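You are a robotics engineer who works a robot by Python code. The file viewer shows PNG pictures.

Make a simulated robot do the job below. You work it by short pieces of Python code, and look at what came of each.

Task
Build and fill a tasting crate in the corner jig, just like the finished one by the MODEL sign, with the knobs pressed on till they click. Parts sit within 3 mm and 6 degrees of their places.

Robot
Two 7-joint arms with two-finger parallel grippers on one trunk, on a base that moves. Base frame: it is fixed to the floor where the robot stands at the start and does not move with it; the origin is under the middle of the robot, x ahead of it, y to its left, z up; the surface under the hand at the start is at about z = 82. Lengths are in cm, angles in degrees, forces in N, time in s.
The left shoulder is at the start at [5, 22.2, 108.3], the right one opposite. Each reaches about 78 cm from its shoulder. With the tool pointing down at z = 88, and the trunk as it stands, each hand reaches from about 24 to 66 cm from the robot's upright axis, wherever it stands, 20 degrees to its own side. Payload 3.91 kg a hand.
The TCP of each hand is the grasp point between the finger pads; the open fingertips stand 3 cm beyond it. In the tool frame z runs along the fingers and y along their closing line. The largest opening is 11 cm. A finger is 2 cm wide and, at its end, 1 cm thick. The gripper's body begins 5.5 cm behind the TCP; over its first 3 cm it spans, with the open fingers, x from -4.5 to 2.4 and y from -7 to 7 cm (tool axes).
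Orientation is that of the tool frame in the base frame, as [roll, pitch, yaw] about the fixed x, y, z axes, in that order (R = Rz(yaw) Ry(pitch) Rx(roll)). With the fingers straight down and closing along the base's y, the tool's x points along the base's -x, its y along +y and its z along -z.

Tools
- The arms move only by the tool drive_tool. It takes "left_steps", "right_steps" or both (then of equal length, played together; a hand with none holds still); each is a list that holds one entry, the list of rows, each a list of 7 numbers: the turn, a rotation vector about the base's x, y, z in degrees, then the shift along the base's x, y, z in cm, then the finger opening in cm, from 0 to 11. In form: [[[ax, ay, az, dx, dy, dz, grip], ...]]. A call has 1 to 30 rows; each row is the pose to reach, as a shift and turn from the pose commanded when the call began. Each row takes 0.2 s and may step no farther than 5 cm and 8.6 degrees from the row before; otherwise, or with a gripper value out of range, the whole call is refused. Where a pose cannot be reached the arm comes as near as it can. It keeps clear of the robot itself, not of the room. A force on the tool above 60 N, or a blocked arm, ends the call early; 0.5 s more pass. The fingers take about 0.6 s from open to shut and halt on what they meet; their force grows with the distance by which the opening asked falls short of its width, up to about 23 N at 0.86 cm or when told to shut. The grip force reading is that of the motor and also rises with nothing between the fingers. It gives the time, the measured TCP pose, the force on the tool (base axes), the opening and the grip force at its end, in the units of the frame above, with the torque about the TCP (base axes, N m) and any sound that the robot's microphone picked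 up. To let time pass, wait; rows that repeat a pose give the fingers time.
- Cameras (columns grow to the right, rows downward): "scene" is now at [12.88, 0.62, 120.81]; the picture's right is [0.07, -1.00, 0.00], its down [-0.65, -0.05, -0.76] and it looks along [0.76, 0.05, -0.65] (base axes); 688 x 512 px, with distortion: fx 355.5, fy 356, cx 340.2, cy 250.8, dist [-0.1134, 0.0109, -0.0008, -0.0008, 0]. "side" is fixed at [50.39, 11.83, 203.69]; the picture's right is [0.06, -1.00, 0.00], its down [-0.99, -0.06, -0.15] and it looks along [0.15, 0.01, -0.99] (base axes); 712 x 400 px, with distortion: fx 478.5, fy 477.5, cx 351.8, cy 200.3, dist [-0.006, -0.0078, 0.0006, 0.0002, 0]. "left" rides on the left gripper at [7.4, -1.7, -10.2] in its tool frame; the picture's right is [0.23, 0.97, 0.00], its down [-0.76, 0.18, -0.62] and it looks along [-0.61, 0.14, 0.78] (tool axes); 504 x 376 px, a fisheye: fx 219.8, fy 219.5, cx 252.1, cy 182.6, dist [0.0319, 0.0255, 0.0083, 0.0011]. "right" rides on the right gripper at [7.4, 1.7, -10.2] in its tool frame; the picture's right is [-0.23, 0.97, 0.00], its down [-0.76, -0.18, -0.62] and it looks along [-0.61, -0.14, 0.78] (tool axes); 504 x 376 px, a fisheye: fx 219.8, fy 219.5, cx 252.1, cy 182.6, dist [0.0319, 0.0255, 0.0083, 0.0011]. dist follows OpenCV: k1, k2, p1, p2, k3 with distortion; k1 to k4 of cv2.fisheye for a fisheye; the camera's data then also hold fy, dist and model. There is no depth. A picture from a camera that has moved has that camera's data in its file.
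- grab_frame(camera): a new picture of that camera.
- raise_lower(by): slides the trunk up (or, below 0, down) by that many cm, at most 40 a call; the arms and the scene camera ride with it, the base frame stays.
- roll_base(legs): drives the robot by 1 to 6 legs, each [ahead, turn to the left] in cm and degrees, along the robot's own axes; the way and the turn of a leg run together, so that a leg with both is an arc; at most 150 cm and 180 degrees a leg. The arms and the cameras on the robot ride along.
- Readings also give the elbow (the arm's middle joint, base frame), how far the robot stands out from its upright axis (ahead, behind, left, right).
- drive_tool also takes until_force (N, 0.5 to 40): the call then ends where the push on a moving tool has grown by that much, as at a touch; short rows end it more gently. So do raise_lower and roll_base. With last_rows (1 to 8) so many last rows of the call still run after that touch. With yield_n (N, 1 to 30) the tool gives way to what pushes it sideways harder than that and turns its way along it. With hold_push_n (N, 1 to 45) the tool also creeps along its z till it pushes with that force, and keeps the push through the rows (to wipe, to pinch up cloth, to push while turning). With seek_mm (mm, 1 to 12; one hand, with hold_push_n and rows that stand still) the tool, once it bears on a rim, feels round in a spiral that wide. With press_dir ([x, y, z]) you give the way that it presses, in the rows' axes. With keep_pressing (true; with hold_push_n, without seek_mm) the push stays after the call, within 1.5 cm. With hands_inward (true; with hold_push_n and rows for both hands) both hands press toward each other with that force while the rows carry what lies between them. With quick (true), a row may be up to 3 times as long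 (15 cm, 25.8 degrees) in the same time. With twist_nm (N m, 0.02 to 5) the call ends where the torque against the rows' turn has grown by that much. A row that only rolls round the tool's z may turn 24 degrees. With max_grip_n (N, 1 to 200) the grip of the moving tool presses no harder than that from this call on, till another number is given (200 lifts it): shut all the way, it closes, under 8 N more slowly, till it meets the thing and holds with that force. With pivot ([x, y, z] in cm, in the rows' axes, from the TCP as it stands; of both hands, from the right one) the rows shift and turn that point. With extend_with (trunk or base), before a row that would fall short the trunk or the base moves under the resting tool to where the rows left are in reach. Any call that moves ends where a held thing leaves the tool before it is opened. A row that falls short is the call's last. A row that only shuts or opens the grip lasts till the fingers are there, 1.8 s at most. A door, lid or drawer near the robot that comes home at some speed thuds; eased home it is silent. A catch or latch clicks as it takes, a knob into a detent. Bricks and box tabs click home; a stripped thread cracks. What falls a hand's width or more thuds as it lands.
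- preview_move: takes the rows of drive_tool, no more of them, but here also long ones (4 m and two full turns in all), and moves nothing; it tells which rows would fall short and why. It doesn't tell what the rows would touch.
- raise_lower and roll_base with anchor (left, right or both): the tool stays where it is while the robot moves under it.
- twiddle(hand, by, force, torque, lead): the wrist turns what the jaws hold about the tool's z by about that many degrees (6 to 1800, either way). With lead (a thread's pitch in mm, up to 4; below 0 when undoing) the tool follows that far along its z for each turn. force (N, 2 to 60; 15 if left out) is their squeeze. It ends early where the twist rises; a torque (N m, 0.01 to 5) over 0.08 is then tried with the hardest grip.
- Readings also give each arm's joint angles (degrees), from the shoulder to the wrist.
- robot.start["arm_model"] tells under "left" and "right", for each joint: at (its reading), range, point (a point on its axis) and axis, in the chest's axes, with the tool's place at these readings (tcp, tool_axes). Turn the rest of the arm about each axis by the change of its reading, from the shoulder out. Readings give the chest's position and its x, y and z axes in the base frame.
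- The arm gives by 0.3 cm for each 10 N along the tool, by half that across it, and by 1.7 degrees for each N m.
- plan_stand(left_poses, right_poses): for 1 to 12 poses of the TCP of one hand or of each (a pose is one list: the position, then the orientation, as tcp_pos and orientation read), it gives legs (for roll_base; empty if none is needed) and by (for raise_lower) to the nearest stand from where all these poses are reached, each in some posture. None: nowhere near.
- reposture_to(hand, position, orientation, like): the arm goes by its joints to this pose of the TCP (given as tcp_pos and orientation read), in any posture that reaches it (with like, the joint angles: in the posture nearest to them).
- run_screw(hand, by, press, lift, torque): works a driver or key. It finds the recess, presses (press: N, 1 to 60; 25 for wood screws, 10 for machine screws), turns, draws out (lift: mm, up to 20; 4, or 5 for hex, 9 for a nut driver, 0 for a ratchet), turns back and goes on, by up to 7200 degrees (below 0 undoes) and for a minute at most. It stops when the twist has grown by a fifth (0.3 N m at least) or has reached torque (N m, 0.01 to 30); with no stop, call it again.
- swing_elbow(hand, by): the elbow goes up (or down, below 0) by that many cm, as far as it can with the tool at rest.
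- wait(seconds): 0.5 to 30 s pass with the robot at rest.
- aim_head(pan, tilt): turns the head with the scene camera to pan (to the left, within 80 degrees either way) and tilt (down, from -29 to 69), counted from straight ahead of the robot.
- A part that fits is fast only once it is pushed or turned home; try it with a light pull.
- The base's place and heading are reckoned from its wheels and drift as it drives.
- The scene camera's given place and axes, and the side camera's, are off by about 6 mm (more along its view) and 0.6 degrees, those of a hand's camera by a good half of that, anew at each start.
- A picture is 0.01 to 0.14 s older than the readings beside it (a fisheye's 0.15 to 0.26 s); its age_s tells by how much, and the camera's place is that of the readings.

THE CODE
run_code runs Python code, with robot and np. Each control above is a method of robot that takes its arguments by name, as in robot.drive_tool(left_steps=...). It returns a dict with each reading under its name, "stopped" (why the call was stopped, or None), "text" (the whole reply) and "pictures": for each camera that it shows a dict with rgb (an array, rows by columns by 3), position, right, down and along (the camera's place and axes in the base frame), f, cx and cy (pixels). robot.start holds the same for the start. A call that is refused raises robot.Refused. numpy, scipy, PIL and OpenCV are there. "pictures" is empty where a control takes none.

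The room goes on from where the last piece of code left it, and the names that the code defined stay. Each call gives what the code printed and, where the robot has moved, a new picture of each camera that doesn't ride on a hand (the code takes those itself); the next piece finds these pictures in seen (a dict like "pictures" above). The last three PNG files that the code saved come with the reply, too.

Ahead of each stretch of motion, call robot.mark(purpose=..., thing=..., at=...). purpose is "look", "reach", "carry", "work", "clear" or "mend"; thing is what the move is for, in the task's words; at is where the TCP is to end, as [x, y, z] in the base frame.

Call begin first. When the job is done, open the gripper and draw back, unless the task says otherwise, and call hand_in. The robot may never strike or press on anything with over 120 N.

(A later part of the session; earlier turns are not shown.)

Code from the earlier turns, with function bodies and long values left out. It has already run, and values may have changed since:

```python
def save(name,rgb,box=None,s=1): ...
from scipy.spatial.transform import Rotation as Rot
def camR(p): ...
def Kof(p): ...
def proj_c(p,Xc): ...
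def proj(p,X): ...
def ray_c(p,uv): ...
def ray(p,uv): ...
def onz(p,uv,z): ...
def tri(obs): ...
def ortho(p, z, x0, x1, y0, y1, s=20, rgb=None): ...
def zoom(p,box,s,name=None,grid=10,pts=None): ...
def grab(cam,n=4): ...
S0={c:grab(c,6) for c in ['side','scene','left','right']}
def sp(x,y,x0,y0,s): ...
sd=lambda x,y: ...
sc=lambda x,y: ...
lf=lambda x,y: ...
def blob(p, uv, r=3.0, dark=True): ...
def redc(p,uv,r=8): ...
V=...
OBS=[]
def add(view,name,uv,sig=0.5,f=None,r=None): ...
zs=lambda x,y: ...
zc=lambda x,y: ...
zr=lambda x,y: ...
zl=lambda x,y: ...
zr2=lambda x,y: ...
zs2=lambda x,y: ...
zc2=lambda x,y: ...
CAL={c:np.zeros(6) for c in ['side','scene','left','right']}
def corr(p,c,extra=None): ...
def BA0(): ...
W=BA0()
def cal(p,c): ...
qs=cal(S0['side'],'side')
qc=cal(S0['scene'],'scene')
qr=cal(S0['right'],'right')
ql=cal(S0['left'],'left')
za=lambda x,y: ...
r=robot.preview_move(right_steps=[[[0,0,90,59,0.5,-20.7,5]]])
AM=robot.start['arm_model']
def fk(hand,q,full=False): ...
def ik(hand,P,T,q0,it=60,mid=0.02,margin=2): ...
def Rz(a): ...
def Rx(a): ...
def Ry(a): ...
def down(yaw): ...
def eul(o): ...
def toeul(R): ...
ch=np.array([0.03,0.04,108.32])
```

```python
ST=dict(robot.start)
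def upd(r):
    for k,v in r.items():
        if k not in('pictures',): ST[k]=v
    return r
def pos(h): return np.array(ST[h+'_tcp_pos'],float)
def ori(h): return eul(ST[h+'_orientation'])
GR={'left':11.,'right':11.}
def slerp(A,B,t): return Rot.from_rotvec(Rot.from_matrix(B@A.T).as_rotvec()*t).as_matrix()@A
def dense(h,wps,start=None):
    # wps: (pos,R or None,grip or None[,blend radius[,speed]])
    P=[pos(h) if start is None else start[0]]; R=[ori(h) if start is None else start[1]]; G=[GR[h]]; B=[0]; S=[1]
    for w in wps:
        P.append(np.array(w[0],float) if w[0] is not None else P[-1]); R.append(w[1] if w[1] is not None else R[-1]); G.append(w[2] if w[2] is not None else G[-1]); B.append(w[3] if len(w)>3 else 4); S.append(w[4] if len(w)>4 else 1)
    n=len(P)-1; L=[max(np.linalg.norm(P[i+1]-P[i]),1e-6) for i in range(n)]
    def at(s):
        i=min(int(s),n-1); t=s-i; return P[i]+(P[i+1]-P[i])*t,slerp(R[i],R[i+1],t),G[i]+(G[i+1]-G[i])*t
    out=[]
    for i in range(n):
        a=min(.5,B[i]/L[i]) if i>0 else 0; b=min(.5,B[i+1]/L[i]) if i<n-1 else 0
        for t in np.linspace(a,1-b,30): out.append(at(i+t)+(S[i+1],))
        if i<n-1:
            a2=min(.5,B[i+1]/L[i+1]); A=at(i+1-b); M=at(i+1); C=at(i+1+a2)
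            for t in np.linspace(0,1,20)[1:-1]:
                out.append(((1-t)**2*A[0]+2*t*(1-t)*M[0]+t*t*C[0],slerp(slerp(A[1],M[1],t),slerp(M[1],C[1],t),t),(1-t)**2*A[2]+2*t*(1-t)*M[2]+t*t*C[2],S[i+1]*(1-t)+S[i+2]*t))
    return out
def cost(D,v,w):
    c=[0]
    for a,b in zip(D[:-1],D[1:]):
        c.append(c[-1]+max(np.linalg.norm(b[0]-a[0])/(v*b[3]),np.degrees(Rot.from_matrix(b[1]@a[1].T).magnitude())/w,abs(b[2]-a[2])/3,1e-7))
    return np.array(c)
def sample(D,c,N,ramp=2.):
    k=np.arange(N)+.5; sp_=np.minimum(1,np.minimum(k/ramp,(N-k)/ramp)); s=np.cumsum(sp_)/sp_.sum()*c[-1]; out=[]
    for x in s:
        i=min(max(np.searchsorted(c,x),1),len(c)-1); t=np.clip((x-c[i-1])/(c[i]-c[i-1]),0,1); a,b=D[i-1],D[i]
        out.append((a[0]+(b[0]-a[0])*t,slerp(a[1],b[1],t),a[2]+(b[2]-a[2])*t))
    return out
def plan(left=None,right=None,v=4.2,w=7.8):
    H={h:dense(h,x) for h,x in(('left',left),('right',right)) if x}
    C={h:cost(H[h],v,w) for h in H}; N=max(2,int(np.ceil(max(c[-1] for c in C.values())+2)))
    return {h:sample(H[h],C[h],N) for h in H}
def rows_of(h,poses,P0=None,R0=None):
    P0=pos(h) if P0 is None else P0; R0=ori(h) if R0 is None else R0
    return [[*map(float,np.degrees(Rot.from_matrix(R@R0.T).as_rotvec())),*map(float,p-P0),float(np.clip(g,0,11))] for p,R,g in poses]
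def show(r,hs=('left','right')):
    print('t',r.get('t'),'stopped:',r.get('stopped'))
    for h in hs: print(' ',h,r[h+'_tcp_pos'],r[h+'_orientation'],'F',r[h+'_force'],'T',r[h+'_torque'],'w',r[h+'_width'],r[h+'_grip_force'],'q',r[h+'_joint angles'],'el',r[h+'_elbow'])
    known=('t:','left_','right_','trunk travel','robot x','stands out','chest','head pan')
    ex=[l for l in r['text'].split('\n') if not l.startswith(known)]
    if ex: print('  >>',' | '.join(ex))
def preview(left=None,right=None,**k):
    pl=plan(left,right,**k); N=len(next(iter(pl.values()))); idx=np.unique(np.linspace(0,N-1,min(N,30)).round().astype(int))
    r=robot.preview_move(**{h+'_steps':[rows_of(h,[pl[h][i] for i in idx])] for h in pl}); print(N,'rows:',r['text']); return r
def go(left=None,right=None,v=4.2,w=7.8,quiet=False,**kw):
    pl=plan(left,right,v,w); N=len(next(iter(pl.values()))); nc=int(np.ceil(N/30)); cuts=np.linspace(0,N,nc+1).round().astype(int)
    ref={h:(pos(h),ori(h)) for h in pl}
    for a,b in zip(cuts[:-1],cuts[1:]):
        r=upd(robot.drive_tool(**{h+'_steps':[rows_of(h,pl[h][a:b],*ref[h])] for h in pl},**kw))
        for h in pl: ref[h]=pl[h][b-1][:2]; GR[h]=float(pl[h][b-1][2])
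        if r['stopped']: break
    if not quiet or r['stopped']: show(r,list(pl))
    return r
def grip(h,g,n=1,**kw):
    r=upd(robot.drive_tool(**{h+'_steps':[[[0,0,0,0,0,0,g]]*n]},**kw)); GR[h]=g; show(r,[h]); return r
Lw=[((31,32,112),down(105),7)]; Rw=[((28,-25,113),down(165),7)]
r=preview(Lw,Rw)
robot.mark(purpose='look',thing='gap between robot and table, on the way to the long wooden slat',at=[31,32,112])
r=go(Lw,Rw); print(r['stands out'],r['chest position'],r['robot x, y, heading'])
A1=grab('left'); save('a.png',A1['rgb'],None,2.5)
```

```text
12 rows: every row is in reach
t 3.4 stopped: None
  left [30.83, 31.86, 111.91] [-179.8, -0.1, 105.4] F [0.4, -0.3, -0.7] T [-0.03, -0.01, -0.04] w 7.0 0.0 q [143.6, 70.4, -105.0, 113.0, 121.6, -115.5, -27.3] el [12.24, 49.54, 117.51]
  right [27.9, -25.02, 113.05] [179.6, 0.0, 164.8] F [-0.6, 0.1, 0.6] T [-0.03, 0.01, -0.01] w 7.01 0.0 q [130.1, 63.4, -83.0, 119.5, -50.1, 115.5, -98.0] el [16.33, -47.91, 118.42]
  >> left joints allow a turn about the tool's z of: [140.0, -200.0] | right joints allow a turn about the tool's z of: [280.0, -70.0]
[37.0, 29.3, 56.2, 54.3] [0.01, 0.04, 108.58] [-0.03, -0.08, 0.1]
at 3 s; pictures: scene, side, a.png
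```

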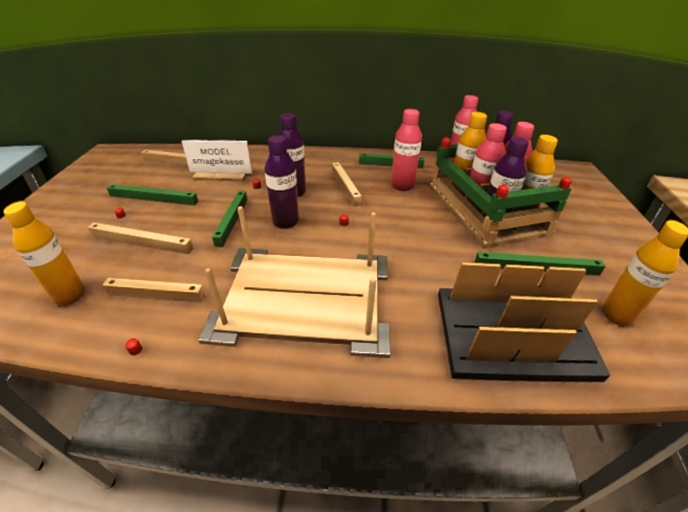

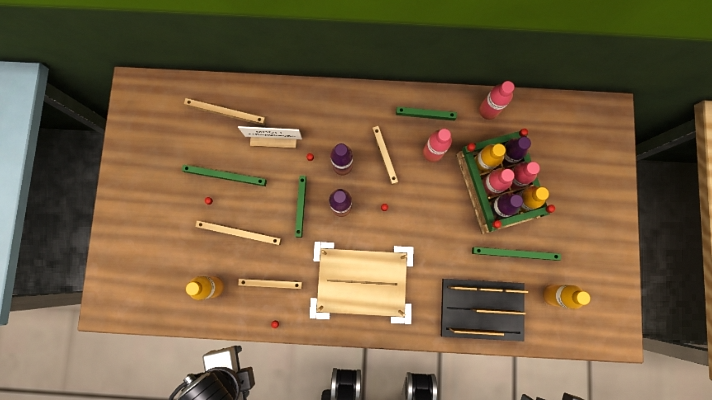

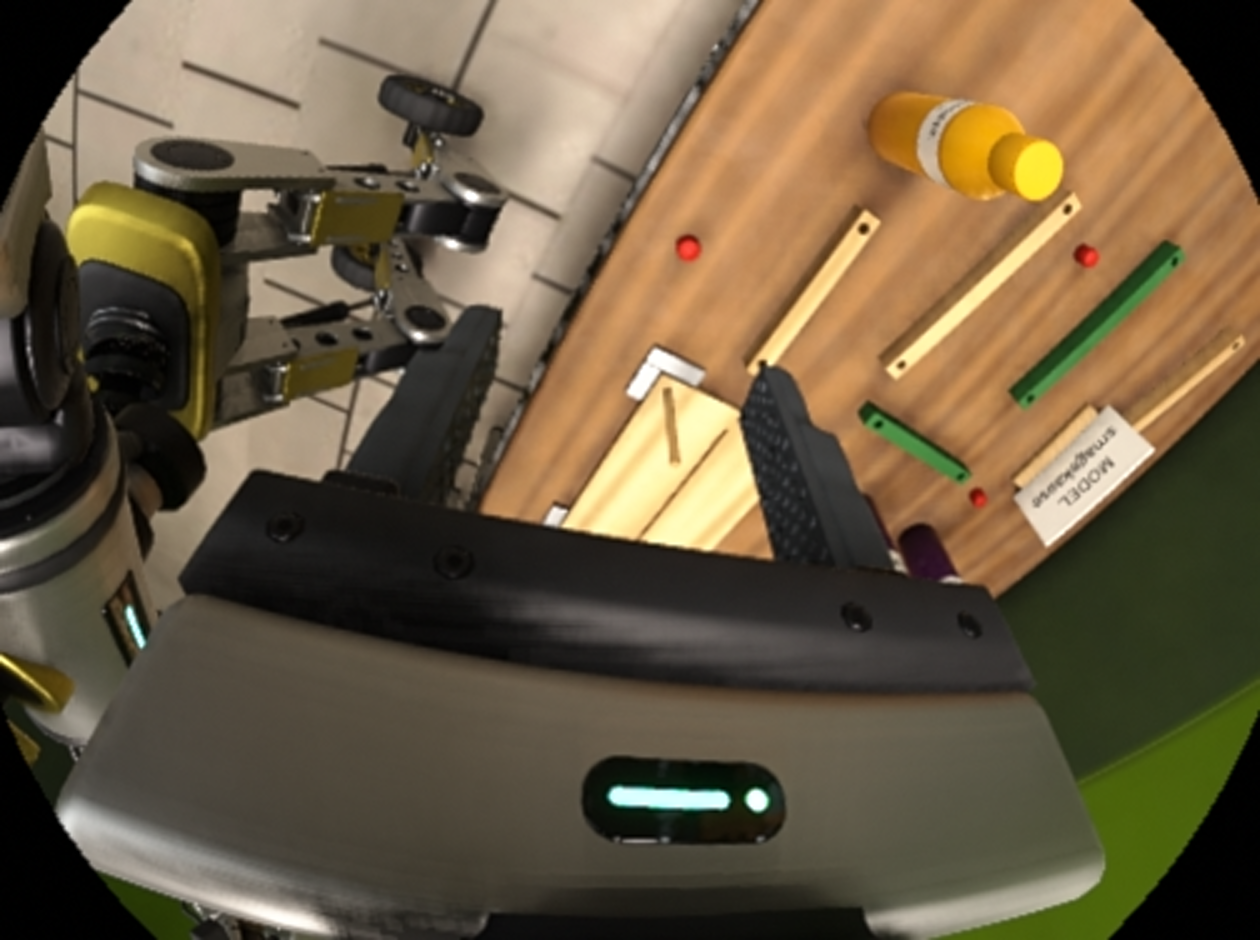

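```python
qa=cal(A1,'left')
def onplane(p,uv,ax,val):
    r=ray(p,uv); t=(val-p['position'][ax])/r[:,ax]; return p['position']+r*t[:,None]
print(qa['position'],ST['chest axes'])
for n,xy,ys in [('wheel c',(432,95),(22,26,30)),('wheel r',(345,262),(-18,-22,-26)),('knee L out',(477,185),(15,16.5,18)),('knee R in',(425,317),(-7,-8,-9)),('hip L',(190,157),(16,18,20)),('thigh L front',(395,215),(12,)),('pelvis front c',(217,340),(0,)),('pelvis corner L',(205,235),(10,12)),('pelvis corner R',(205,435),(-10,-12)),('belly light',(135,625),(0,)),('waist',(160,345),(0,)),('black',(200,470),(0,-5))]:
    print(n,[onplane(qa,lf(*xy),1,y)[0] for y in ys])
zoom(A1,(0,20,215,310),4.2,'a.png',20)
zoom(seen['scene'],(380,85,600,255),6,'b.png',20)
print(seen['scene']['position'],seen['scene']['along'])
```

```text
[ 27.4   38.4  122.41] [[1.0, 0.0, 0.0], [0.0, 1.0, 0.0], [0.0, 0.0, 1.0]]
wheel c [array([-1.77, 22.  , 24.27]), array([ 5.35, 26.  , 48.21]), array([12.46, 30.  , 72.15])]
wheel r [array([-10.29, -18.  ,  17.2 ]), array([-12.97, -22.  ,   9.74]), array([-15.64, -26.  ,   2.27])]
knee L out [array([14.25, 15.  , 40.1 ]), array([15.1 , 16.5 , 45.37]), array([15.94, 18.  , 50.65])]
knee R in [array([14.73, -7.  , 44.18]), array([14.46, -8.  , 42.45]), array([14.18, -9.  , 40.73])]
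hip L [array([-10.19,  16.  ,  72.62]), array([-6.83, 18.  , 77.07]), array([-3.48, 20.  , 81.51])]
thigh L front [array([ 8.59, 12.  , 56.67])]
pelvis front c [array([-1.24,  0.  , 77.62])]
pelvis corner L [array([-5.23, 10.  , 75.44]), array([-2.93, 12.  , 78.74])]
pelvis corner R [array([  0.08, -10.  ,  81.66]), array([ -1.05, -12.  ,  79.98])]
belly light [array([ 10.74,   0.  , 108.15])]
waist [array([-5.49,  0.  , 81.89])]
black [array([ 7.59,  0.  , 93.8 ]), array([ 5.01, -5.  , 90.07])]
[ 12.88   0.62 121.01] [ 0.76  0.05 -0.65]
at 3 s; pictures: a.png, b.png
```

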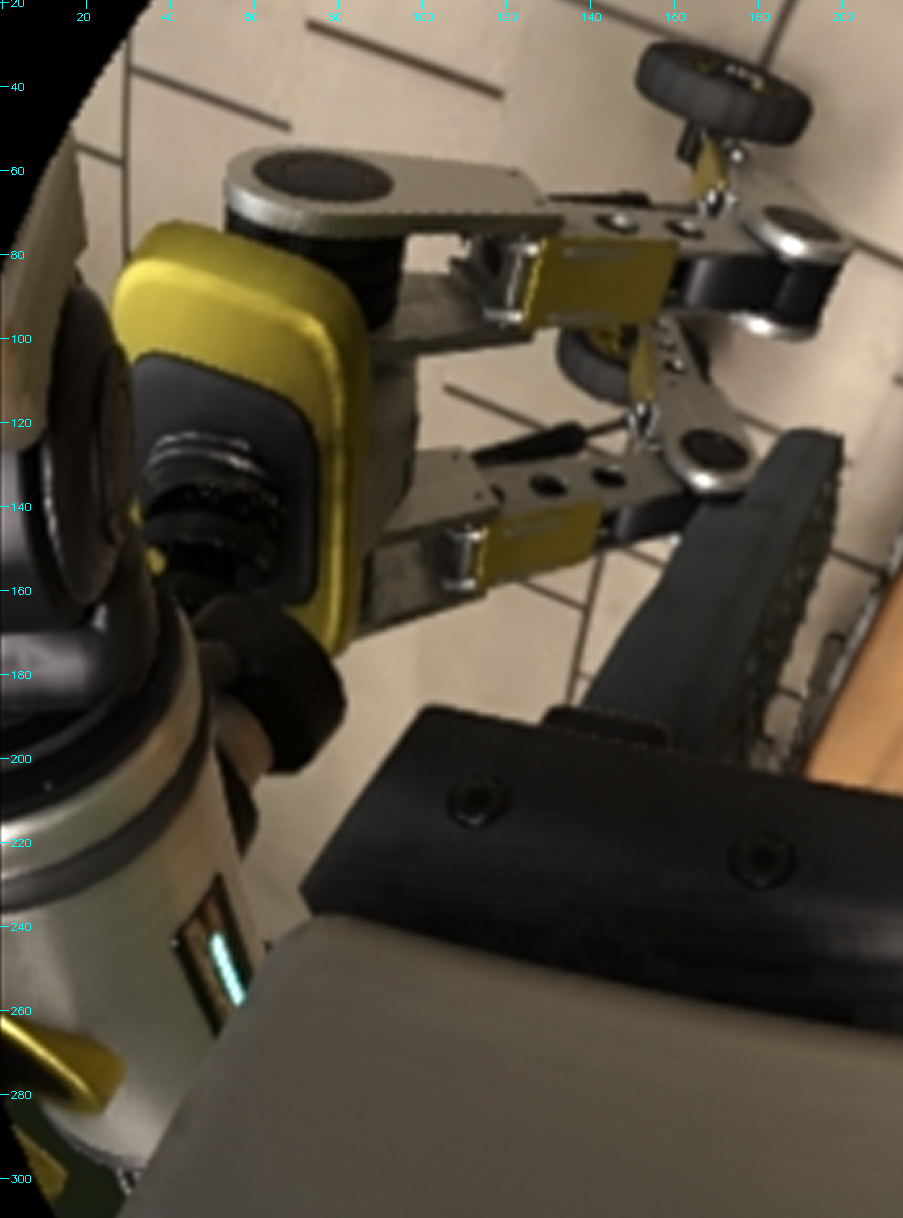

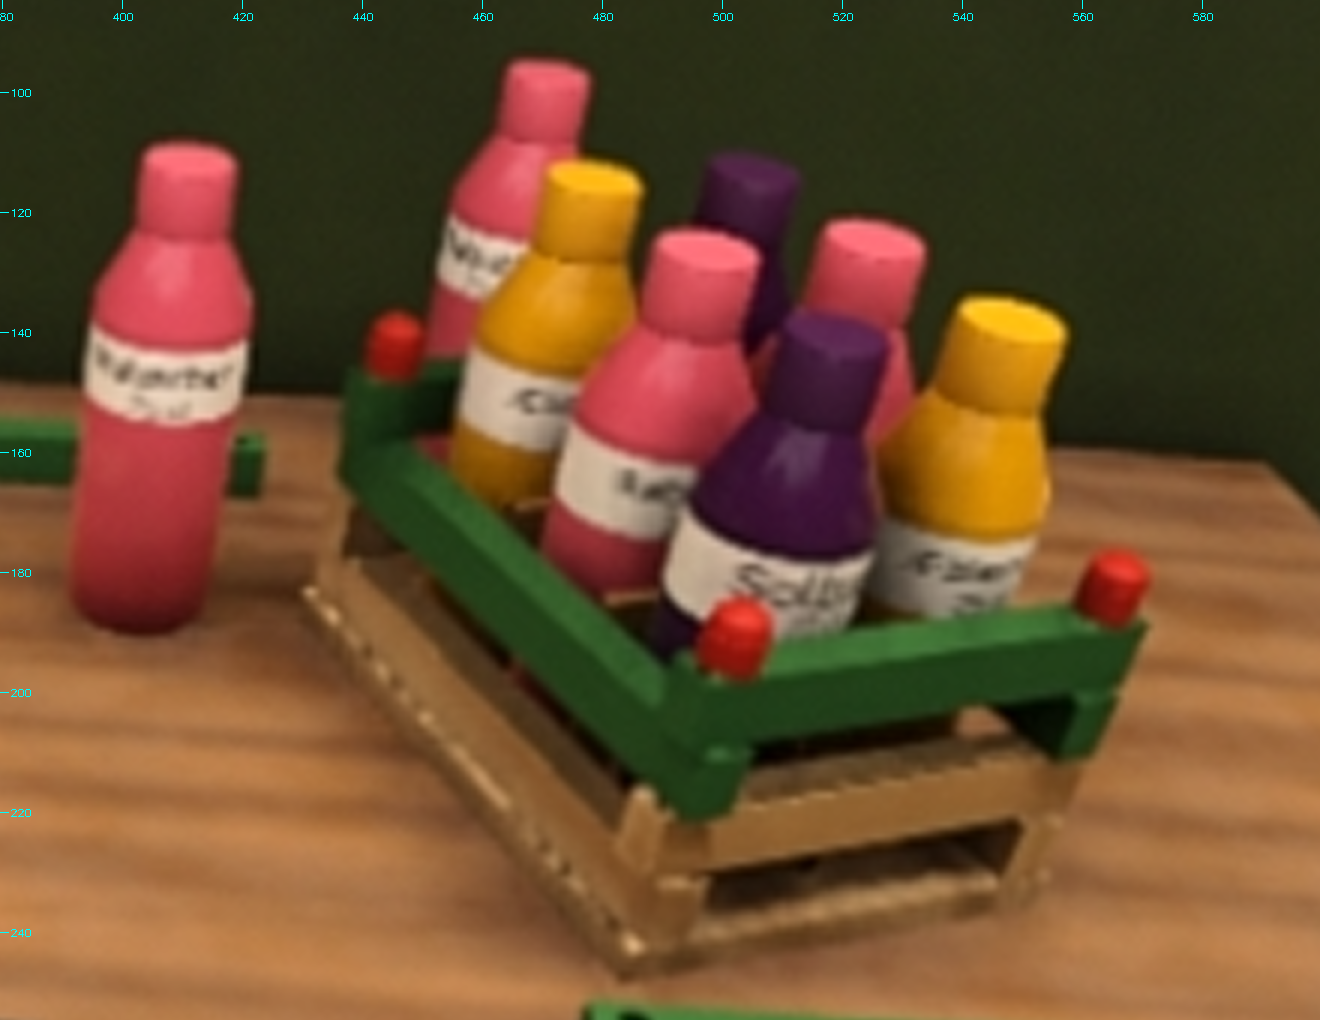

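```python
V['left1']=dict(cam='left',p=A1)
for n in ['SW1a','LW1a','LW1b','LG1a','LG1b','SG1a','SG1b']:
    u=proj(qa,W[n])[0]; b=blob(A1,u,3.2); print(n,u,b-u); add('left1',n,b,.3)
for n in ['K1','K2','K4']:
    u=proj(qa,W[n])[0]; b=redc(A1,u,8); print(n,u,b-u); add('left1',n,b,.4)
W=BA0(); print(CAL)
for n in ['LW1a','LW1b','pNLt','pNRt','pFLt','pFRt','gL']: print(n,W[n])
print(robot.plan_stand(left_poses=[[69,22,85.3,180,0,180]],right_poses=[[69,-22,85.3,180,0,180]])['text'])
c=(W['LW1a']+W['LW1b'])/2; d=W['LW1a']-W['LW1b']; yaw=np.degrees(np.arctan2(d[1],d[0])); print(c,yaw)
Lw=[((52,36,108),down(88),5,8),((c[0],c[1],100),down(yaw),4.5,4),((c[0],c[1],91),None,None)]
preview(Lw+[((c[0],c[1],85.3),None,None)])
```

```text
SW1a [344.87  90.94] [0.1  0.11]
LW1a [426.12  83.37] [ 0.45 -0.12]
LW1b [359.88 145.31] [0.21 0.24]
LG1a [468.73 104.33] [-0.85 -1.94]
LG1b [411.25 158.81] [-2.58 -2.97]
SG1a [351.09 168.98] [-0.06  0.29]
SG1b [383.46 190.1 ] [ 1.22 -2.03]
K1 [275.27  98.49] [-0.41  0.23]
K2 [433.69 102.18] [ 0.41 -0.19]
K4 [390.46 198.46] [0.32 0.25]
side0 0.16 []
scene0 0.2 []
left0 0.2 []
right0 0.19 []
left1 0.92 [('LG1a', array([0.5, 1.3])), ('LG1b', array([2.3, 2.4])), ('SG1b', array([-0.8,  1.4]))]
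{'side': array([-0.13,  0.04,  0.22,  0.18,  0.04,  0.22]), 'scene': array([ 0.33,  0.01, -0.35, -0.47, -0.11,  0.24]), 'left': array([-0.17,  0.23, -0.07, -0.06,  0.29, -0.02]), 'right': array([-0.  , -0.09,  0.07, -0.24, -0.19,  0.12])}
LW1a [60.45 50.34 83.9 ]
LW1b [57.36 31.3  83.9 ]
pNLt [41.75 18.72 92.68]
pNRt [41.65 -0.56 92.68]
pFLt [54.93 18.66 92.68]
pFRt [54.95 -0.56 92.68]
gL [48.3  17.82 82.92]
legs: None
by: None
[58.9  40.82 83.9 ] 80.77519146190639
14 rows: every row is in reach
at 3 s; pictures: scene, side
```

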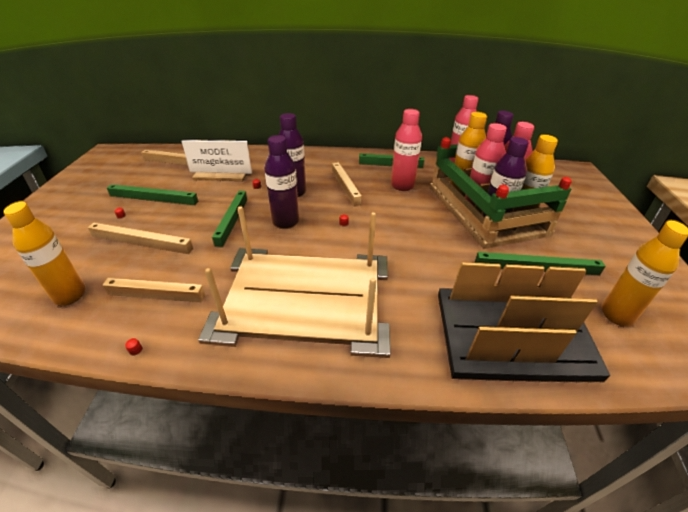

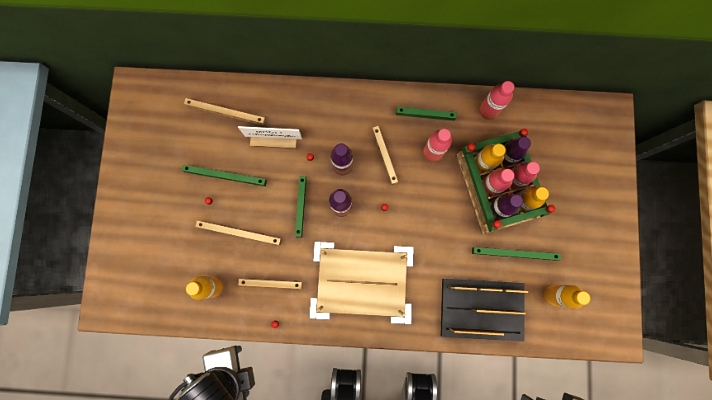

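```python
OBS[:]=[o for o in OBS if not(o[0]=='left1' and o[1] in('LG1a','LG1b','SG1b'))]
robot.mark(purpose='reach',thing='long wooden slat',at=[58.9,40.8,85.3])
r=go(Lw)
A2=grab('left'); q=cal(A2,'left')
zoom(A2,(60,0,460,260),3.2,'a.png',20,proj(q,[W[n] for n in ['LW1a','LW1b','SW1a','SW1b','K1','K2','LG1a','LG1b','pNLt','pFLt','SG1a']]))
```

```text
t 6.2 stopped: None
  left [59.02, 41.01, 91.07] [179.8, 0.3, 80.4] F [-0.1, 0.1, 0.2] T [-0.01, 0.0, -0.02] w 4.59 0.0 q [97.3, 34.9, -109.2, 33.5, 106.1, -86.7, -102.5] el [30.49, 37.97, 111.1]
  >> left joints allow a turn about the tool's z of: [70.0, -280.0]
at 6 s; pictures: scene, side, a.png
```

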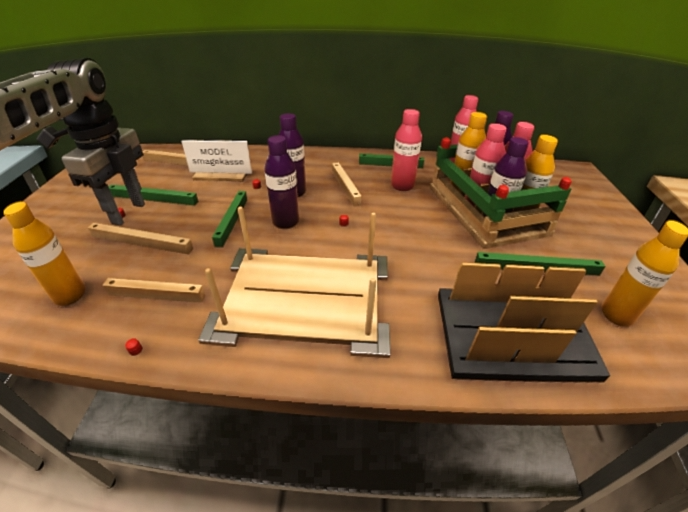

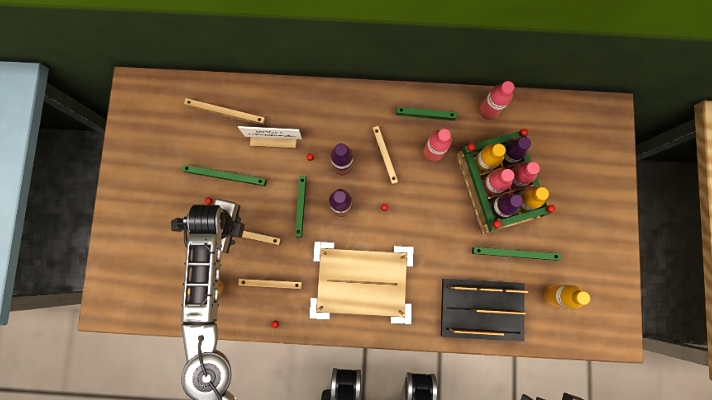

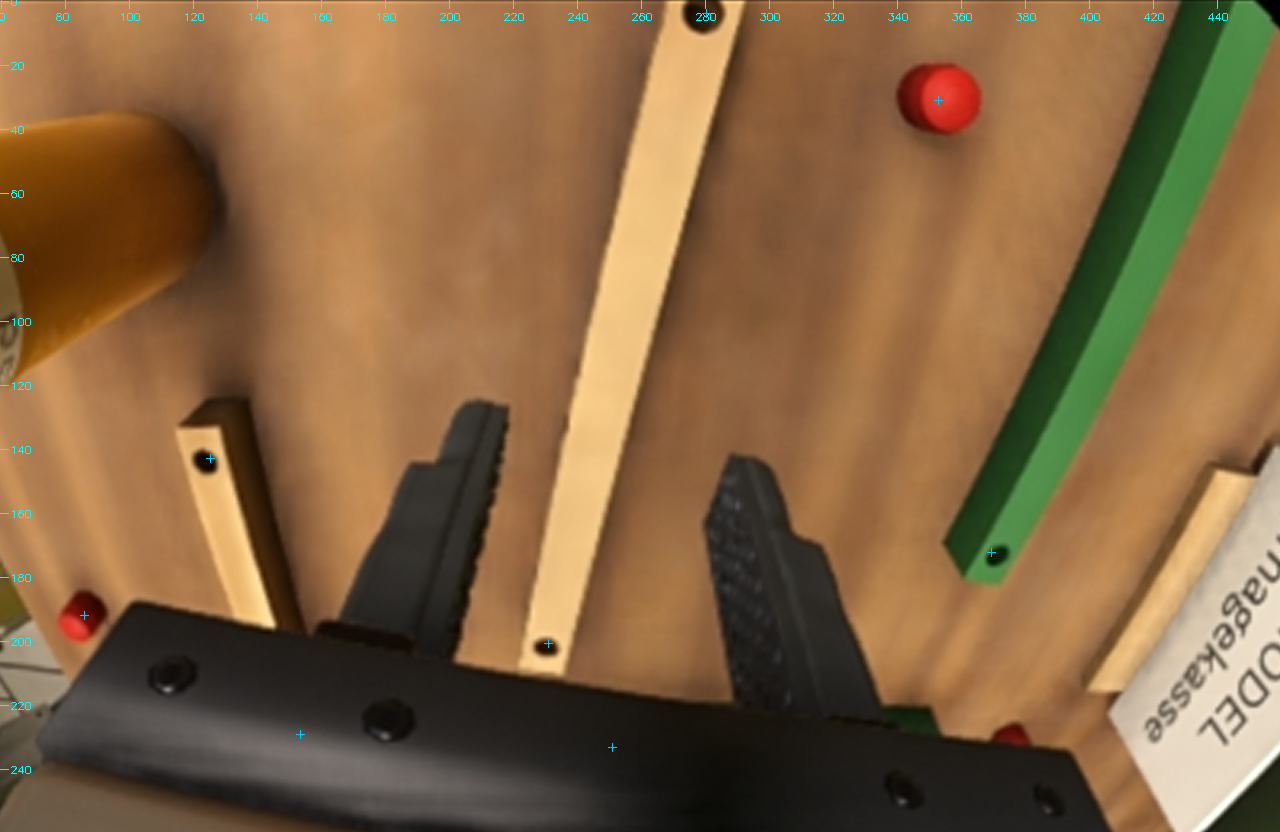

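```python
from scipy.ndimage import map_coordinates, gaussian_filter
def samp(p,X,ch=1,img=None):
    uv=proj(p,X); g=(p['rgb'][:,:,ch].astype(np.float32) if img is None else img)
    return map_coordinates(g,[uv[:,1],uv[:,0]],order=1,mode='nearest')
def hole(q,X,rng=.5,R=np.eye(3),r=.45):
    # centre of a dark round hole near X in the plane spanned by R's x,y; gives pixel, point, contrast
    g=q['rgb'][:,:,1].astype(np.float32); a=np.linspace(0,2*np.pi,24,endpoint=False); ring=np.c_[np.cos(a),np.sin(a),0*a]@R.T
    def sc_(Y):
        i=np.mean([samp(q,Y+ring*k*r,img=g) for k in(.45,.75)],0); o=samp(q,Y+ring*(r+.2),img=g); return np.mean(o-i)-0.3*np.std(o)
    best=np.array(X,float)
    for st,n in((rng/4,4),(rng/16,3),(rng/50,3)):
        c=[best+R@np.array([i*st,j*st,0]) for i in range(-n,n+1) for j in range(-n,n+1)]; s=[sc_(y) for y in c]; best=c[int(np.argmax(s))]
    return proj(q,best)[0],best,max(s)
for n in ['LG1a','LG1b','SG1b']:
    u,X,s=hole(cal(A1,'left'),W[n]); print(n,X-W[n],s); add('left1',n,u,.4)
V['left2']=dict(cam='left',p=A2); q=cal(A2,'left')
for n in ['LW1a','LW1b','SW1a','LG1a']:
    u,X,s=hole(q,W[n]); print(n,X-W[n],s); add('left2',n,u,.5 if n!='LW1a' else .8)
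add('left2','K1',redc(A2,proj(q,W['K1'])[0],11),.6); add('left2','K2',redc(A2,proj(q,W['K2'])[0],17),.8)
W=BA0(); print(CAL)
for n in ['LW1a','LW1b','pNLt','pNRt','pFLt','pFRt','gL','K1']: print(n,W[n])
q=cal(A2,'left'); c=(W['LW1a']+W['LW1b'])/2; d=W['LW1a']-W['LW1b']; d/=np.linalg.norm(d); nrm=np.array([d[1],-d[0],0])
t=np.arange(-1.5,1.5,.02)
for s_ in(2,5,7):
    v=samp(q,c+d*s_+t[:,None]*nrm); gr=np.gradient(gaussian_filter(v,2)); print('edges',t[gr.argmax()].round(2),t[gr.argmin()].round(2))
v=samp(q,W['LW1a']+t[:,None]*nrm); print(v[::3].round())
zz=lambda x,y: sp(x,y,60,0,3.2)
e=onz(q,[zz(178,428),zz(220,426)],W['SW1a'][2]); print('SW1 end',e)
for xy,E in(((205,399),e[0]),((249,398),e[1])):
    r_=ray(q,zz(*xy))[0]; tt=np.dot(E[:2]-q['position'][:2],r_[:2])/np.dot(r_[:2],r_[:2]); print('bottom',q['position']+r_*tt)
```

```text
LG1a [0.45 0.14 0.  ] 42.492638
LG1b [ 0.42 -0.02  0.  ] 38.258625
SG1b [ 0.21 -0.21  0.  ] 29.95468
LW1a [-0.07  0.04  0.  ] 105.13755
LW1b [-0.09 -0.21  0.  ] 155.92097
SW1a [-0.25 -0.15  0.  ] 153.80014
LG1a [-0.17  0.34  0.  ] 20.097284
side0 0.14 []
scene0 0.2 []
left0 0.2 []
right0 0.19 []
left1 0.17 []
left2 0.98 [('LG1a', array([0.9, 2.9]))]
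{'side': array([-0.12, -0.05,  0.14,  0.35,  0.12,  0.22]), 'scene': array([ 0.34, -0.06, -0.41, -0.41, -0.13,  0.21]), 'left': array([-0.09,  0.14, -0.21,  0.02,  0.32,  0.07]), 'right': array([-0.06, -0.02, -0.  , -0.29, -0.18,  0.09])}
LW1a [60.33 50.31 83.99]
LW1b [57.26 31.27 83.99]
pNLt [41.7  18.69 92.75]
pNRt [41.64 -0.58 92.75]
pFLt [54.87 18.64 92.75]
pFRt [54.93 -0.57 92.75]
gL [48.25 17.79 83.  ]
K1 [36.81 29.87 82.61]
edges -0.76 0.88
edges -0.74 0.86
edges -0.74 0.88
[ 97.  96.  94.  93.  90.  88.  89.  88.  87.  86.  87. 100. 129. 159. 176. 178. 179. 177. 132.  70.  23.  10.  13.  15.  17.  19.  22.  26.  33.  42.  47.
  47.  48.  67. 132. 176. 189. 191. 186. 161. 101.  72.  68.  73.  76.  80.  84.  87.  90.  93.]
SW1 end [[45.95 39.39 84.  ]
 [47.47 39.43 84.  ]]
bottom [45.9  39.46 82.07]
bottom [47.49 39.41 81.96]
at 6 s; pictures: none, as the robot has not moved
```

```python
OBS[:]=[o for o in OBS if not(o[0]=='left2' and o[1]=='LG1a')]
u,X,s=hole(q,W['LG1b']); add('left2','LG1b',u,.5); W=BA0()
CMD={'left':(pos('left'),ori('left')),'right':(pos('right'),ori('right'))}
def sync(h): CMD[h]=(pos(h),ori(h))
def plan(left=None,right=None,v=4.2,w=7.8,ramp=2):
    H={h:dense(h,x,CMD[h]) for h,x in(('left',left),('right',right)) if x}
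    C={h:cost(H[h],v,w) for h in H}; m=max(c[-1] for c in C.values()); ramp=min(ramp,max(1,m)); N=max(2,int(np.ceil(m+ramp)))
    return {h:sample(H[h],C[h],N,ramp) for h in H}
def preview(left=None,right=None,**k):
    pl=plan(left,right,**k); N=len(next(iter(pl.values()))); idx=np.unique(np.linspace(0,N-1,min(N,30)).round().astype(int))
    r=robot.preview_move(**{h+'_steps':[rows_of(h,[pl[h][i] for i in idx],*CMD[h])] for h in pl}); print(N,'rows:',r['text']); return r
def err(h): return pos(h)-CMD[h][0],np.degrees(Rot.from_matrix(ori(h)@CMD[h][1].T).as_rotvec())
def go(left=None,right=None,v=4.2,w=7.8,quiet=False,then=None,**kw):
    pl=plan(left,right,v,w)
    if then:
        for h in pl: pl[h]=pl[h]+[(pl[h][-1][0],pl[h][-1][1],then.get(h,pl[h][-1][2]))]
    N=len(next(iter(pl.values()))); nc=int(np.ceil(N/30)); cuts=np.linspace(0,N,nc+1).round().astype(int)
    for a,b in zip(cuts[:-1],cuts[1:]):
        r=upd(robot.drive_tool(**{h+'_steps':[rows_of(h,pl[h][a:b],*CMD[h])] for h in pl},**kw))
        for h in pl: CMD[h]=pl[h][b-1][:2]; GR[h]=float(pl[h][b-1][2])
        if r['stopped']:
            for h in pl: sync(h)
            break
    if not quiet or r['stopped']:
        show(r,list(pl))
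        for h in pl: print('  err',h,*err(h))
    return r
c=(W['LW1a']+W['LW1b'])/2; d=W['LW1a']-W['LW1b']; yaw=np.degrees(np.arctan2(d[1],d[0])); print(c,yaw)
r=go([((c[0],c[1],85.5),down(yaw),3.6)],v=2.5,then={'left':0})
G1=(pos('left'),ori('left'))
```

```text
side0 0.14 []
scene0 0.18 []
left0 0.19 []
right0 0.18 []
left1 0.11 []
left2 0.28 []
[58.82 40.81 84.04] 80.85870536273754
t 8.0 stopped: None
  left [58.82, 40.8, 85.64] [-180.0, -0.3, 80.9] F [1.3, 0.5, -1.1] T [-0.02, 0.03, -0.01] w 1.52 23.4 q [91.3, 35.2, -107.8, 34.9, 104.5, -81.2, -100.7] el [30.59, 37.75, 108.55]
  >> left joints allow a turn about the tool's z of: [70.0, -270.0]
  err left [ 0.   -0.01  0.14] [ 0.3  -0.05  0.04]
at 8 s; pictures: scene, side
```

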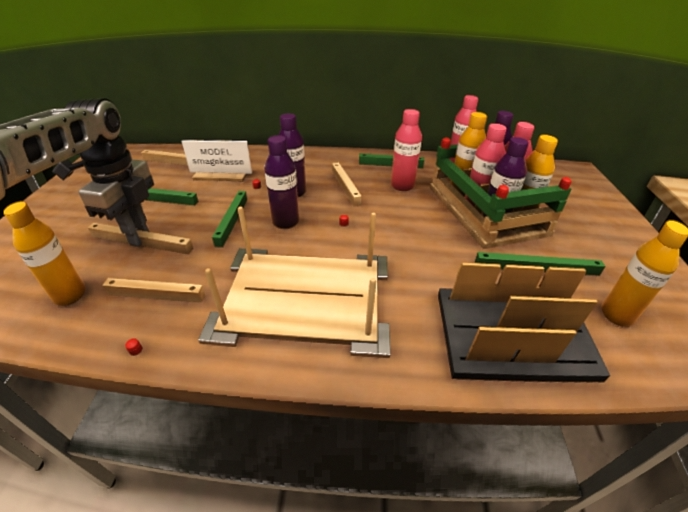

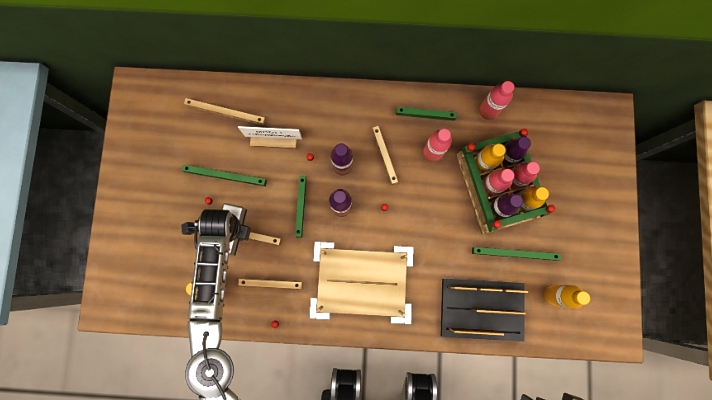

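```python
G1pic=grab('left')
pc=(W['pNLt']+W['pNRt'])/2; d=W['pNLt']-W['pNRt']; pyaw=np.degrees(np.arctan2(d[1],d[0])); print(pc,pyaw,W['pNLt'],W['pNRt'],W['pFLt'],W['pFRt'])
robot.mark(purpose='carry',thing='long wooden slat',at=[pc[0],pc[1],86.8])
r=go([((58.6,40,97),None,None,6),((51,21,100.5),down(88),None,6),((pc[0],pc[1],99.5),down(pyaw),None,2),((pc[0],pc[1],97.4),None,None,2,.5)])
B={c:grab(c) for c in['left','scene','side','right']}
def inhand(h,G,X): return pos(h)+(ori(h)@G[1].T@(np.atleast_2d(X)-G[0]).T).T
H=inhand('left',G1,[W['LW1a'],W['LW1b']]); print(H)
pts=np.r_[H,[W['pNLt'],W['pNRt'],W['pFLt'],W['pFRt']]]
zoom(B['scene'],(160,170,420,345),5,'a.png',20,proj(cal(B['scene'],'scene'),pts))
zoom(B['side'],(295,230,435,345),9,'b.png',20,proj(cal(B['side'],'side'),pts))
zoom(B['left'],(100,0,420,240),4,'c.png',20,proj(cal(B['left'],'left'),pts))
```

```text
[41.67  9.08 92.78] 89.77215817138668 [41.71 18.71 92.78] [41.64 -0.55 92.78] [54.9  18.67 92.78] [54.93 -0.55 92.78]
t 11.2 stopped: None
  left [41.79, 8.98, 97.46] [-179.8, -0.3, 89.6] F [0.8, 1.3, -0.2] T [0.01, 0.03, -0.01] w 1.52 23.5 q [117.2, 28.3, -108.2, 102.1, 112.7, -81.6, -22.2] el [29.53, 34.63, 120.09]
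  >> left joints allow a turn about the tool's z of: [150.0, -220.0]
  err left [ 0.12 -0.1   0.06] [ 0.3   0.2  -0.17]
[[41.85 18.64 95.86]
 [41.71 -0.65 95.86]]
at 11 s; pictures: scene, side, a.png, b.png, c.png
```

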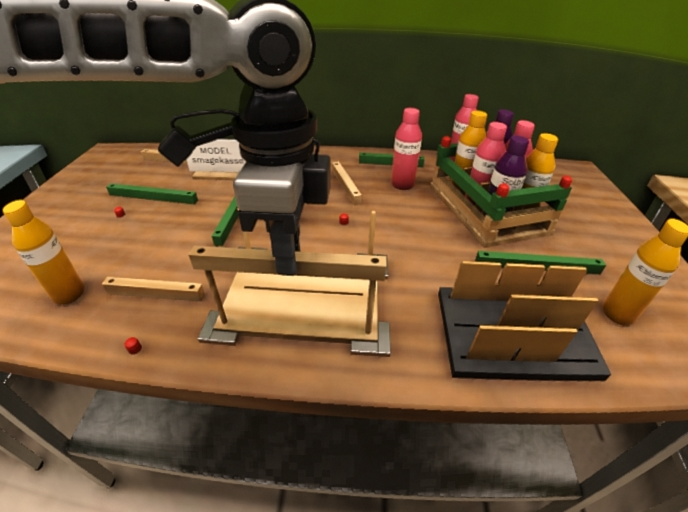

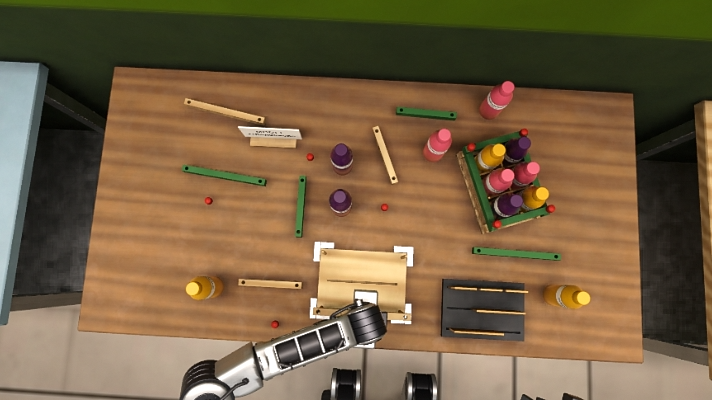

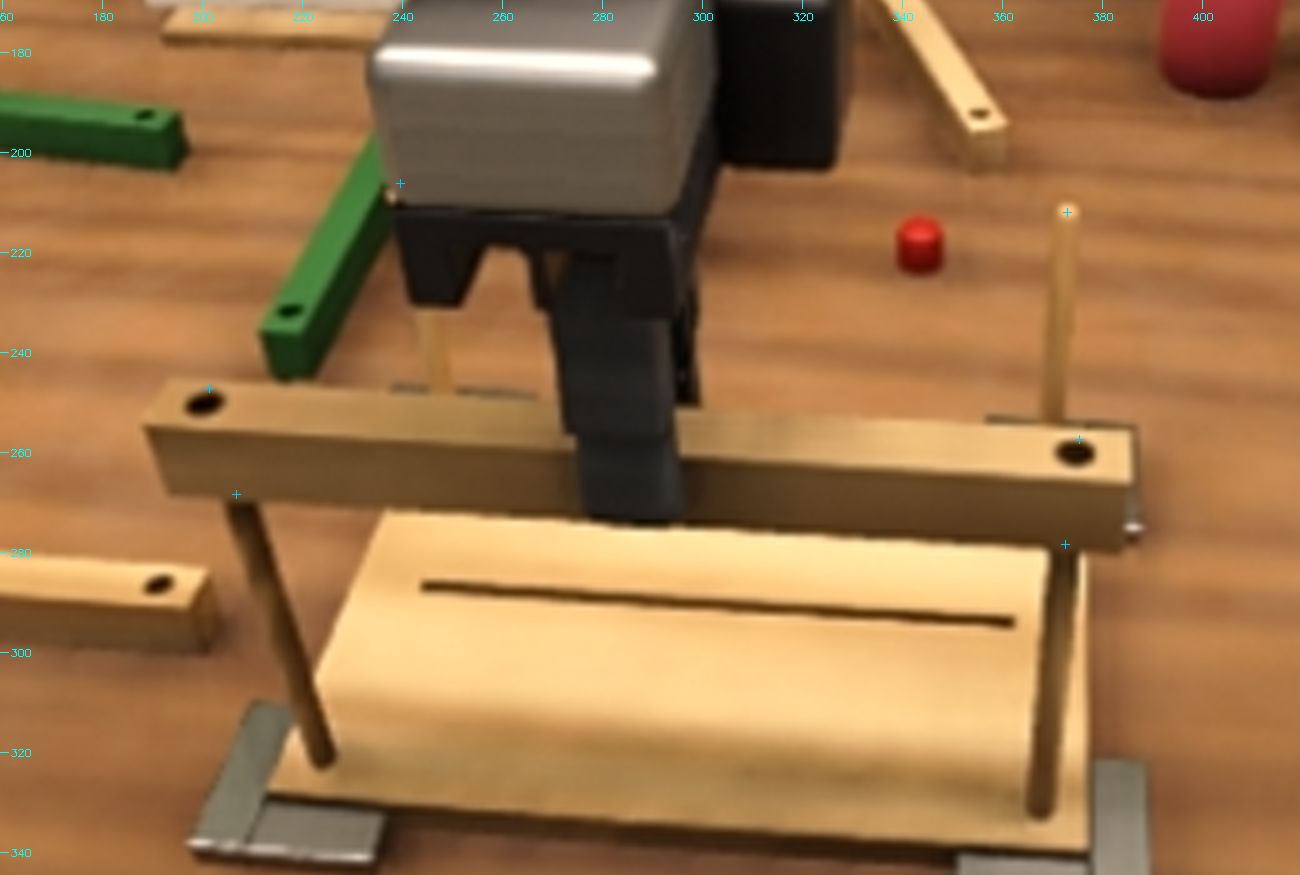

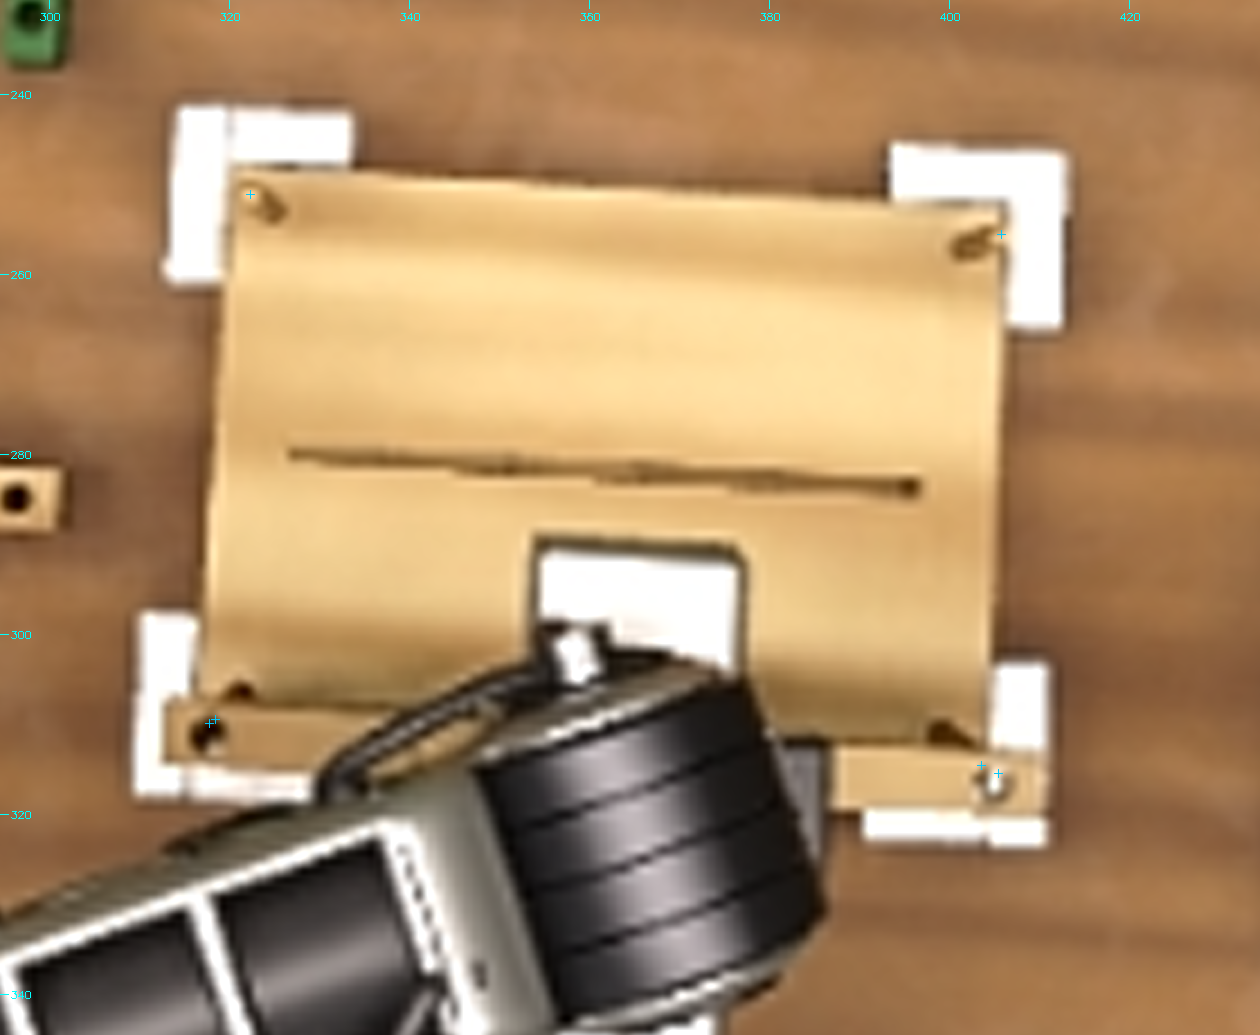

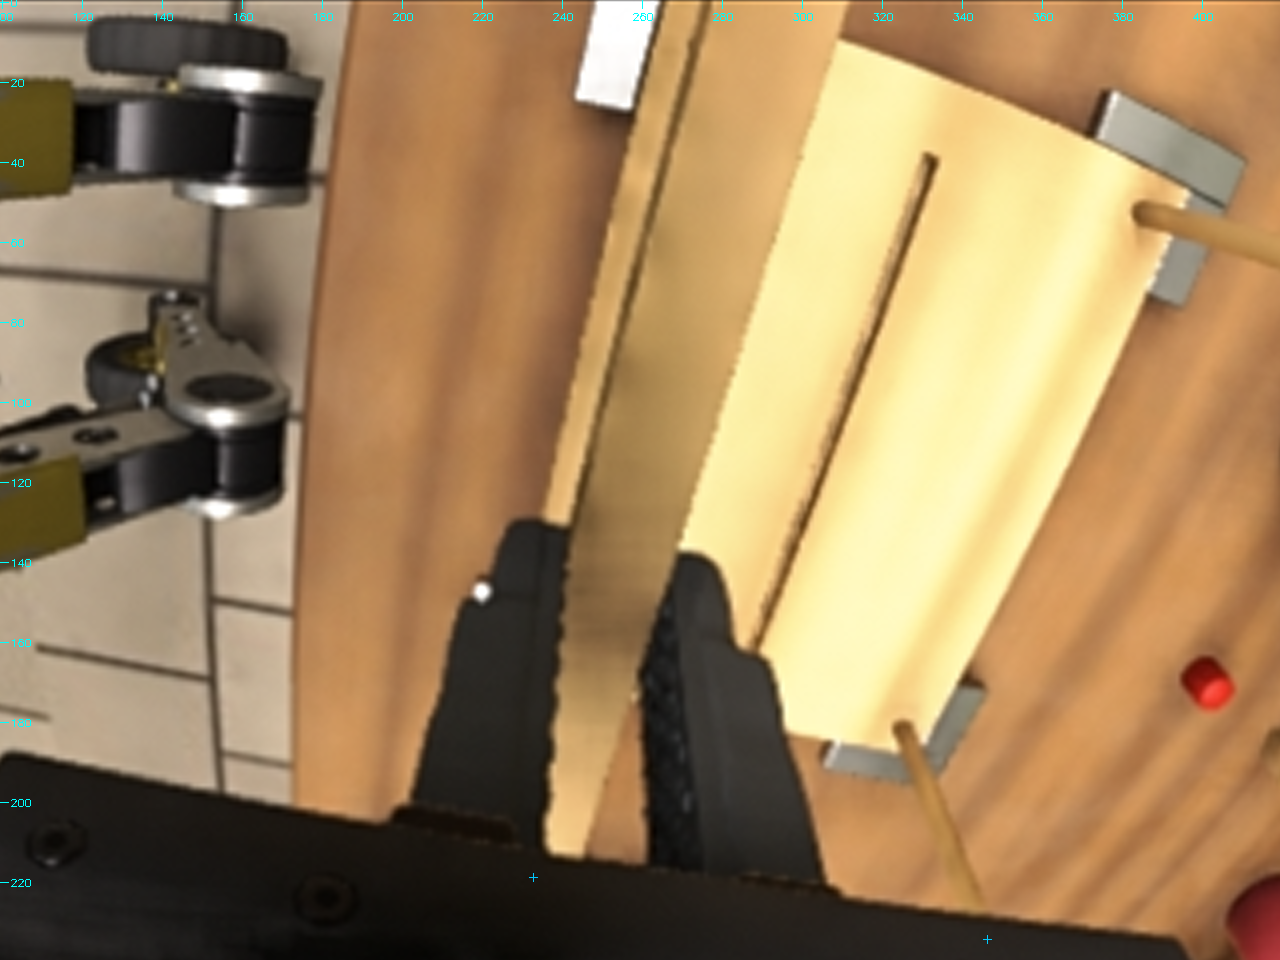

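```python
qc=cal(B['scene'],'scene'); qs=cal(B['side'],'side')
for k,(a,b) in enumerate([((205,404),(207,735)),((1075,452),(993,783))]):
    uc,X,s=hole(qc,onz(qc,sp(*a,160,170,5),95.85)[0],.2); print(X,s)
    print(tri([(qc,uc),(qs,sp(*b,295,230,9))]),'pred',H[k])
def slat_edges(p,cam,h,G=None,z=1.6,xs=(3,4.5,6)):
    # slat edges in the tool frame, top face at tool z
    q=cal(p,cam); P,R=(pos(h),ori(h)) if G is None else G; t=np.arange(-1.4,1.4,.01); out=[]
    for x in xs:
        X=P+(R@np.c_[t*0+x,t,t*0+z].T).T; g=np.abs(np.gradient(gaussian_filter(samp(q,X),4)))
        lo=t<-.4; hi=t>.4; out.append((t[lo][g[lo].argmax()],t[hi][g[hi].argmax()]))
    return np.array(out)
print(slat_edges(B['left'],'left','left')); print(slat_edges(G1pic,'left','left',G1))
print(fk('left',ST['left_joint angles'])[0]+ST['chest position'],pos('left'),ST['chest position'])
ql=cal(B['left'],'left')
z4=lambda x,y: sp(x,y,100,0,4)
for n,xy in dict(pFLb=(1144,212),pFRb=(903,728),gL=(932,155)).items(): print(n,onz(ql,z4(*xy),83.05),W[n])
u=redc(B['left'],z4(1207,682),11); print(onz(ql,u,W['K3'][2]),W['K3'])
print(CAL)
```

```text
[41.36 18.54 95.85] 111.66671
(array([41.56, 18.68, 95.67]), [array([-0.1,  0. ]), array([ 0.1, -0. ])]) pred [41.85 18.64 95.86]
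[41.28 -0.57 95.85] 146.8817
(array([41.46, -0.57, 95.69]), [array([-0.1,  0. ]), array([0.1, 0. ])]) pred [41.71 -0.65 95.86]
[[-1.35  0.4 ]
 [-1.35  0.4 ]
 [-1.35  0.4 ]]
[[-0.86  0.76]
 [-0.86  0.77]
 [-0.87  0.78]]
[41.62  8.99 97.44] [41.79  8.98 97.46] [0.02, 0.04, 108.31]
pFLb [[54.67 18.75 83.05]] [54.9  18.67 83.04]
pFRb [[54.67 -0.39 83.05]] [54.93 -0.55 83.04]
gL [[48.07 17.85 83.05]] [48.27 17.82 83.04]
[[66.99  4.54 82.65]] [67.37  4.34 82.65]
{'side': array([-0.1 , -0.06,  0.2 ,  0.38,  0.14,  0.15]), 'scene': array([ 0.39, -0.03, -0.38, -0.46, -0.13,  0.18]), 'left': array([-0.24,  0.2 , -0.2 , -0.01,  0.23,  0.  ]), 'right': array([-0.1 , -0.04,  0.05, -0.25, -0.19,  0.05])}
at 11 s; pictures: none, as the robot has not moved
```

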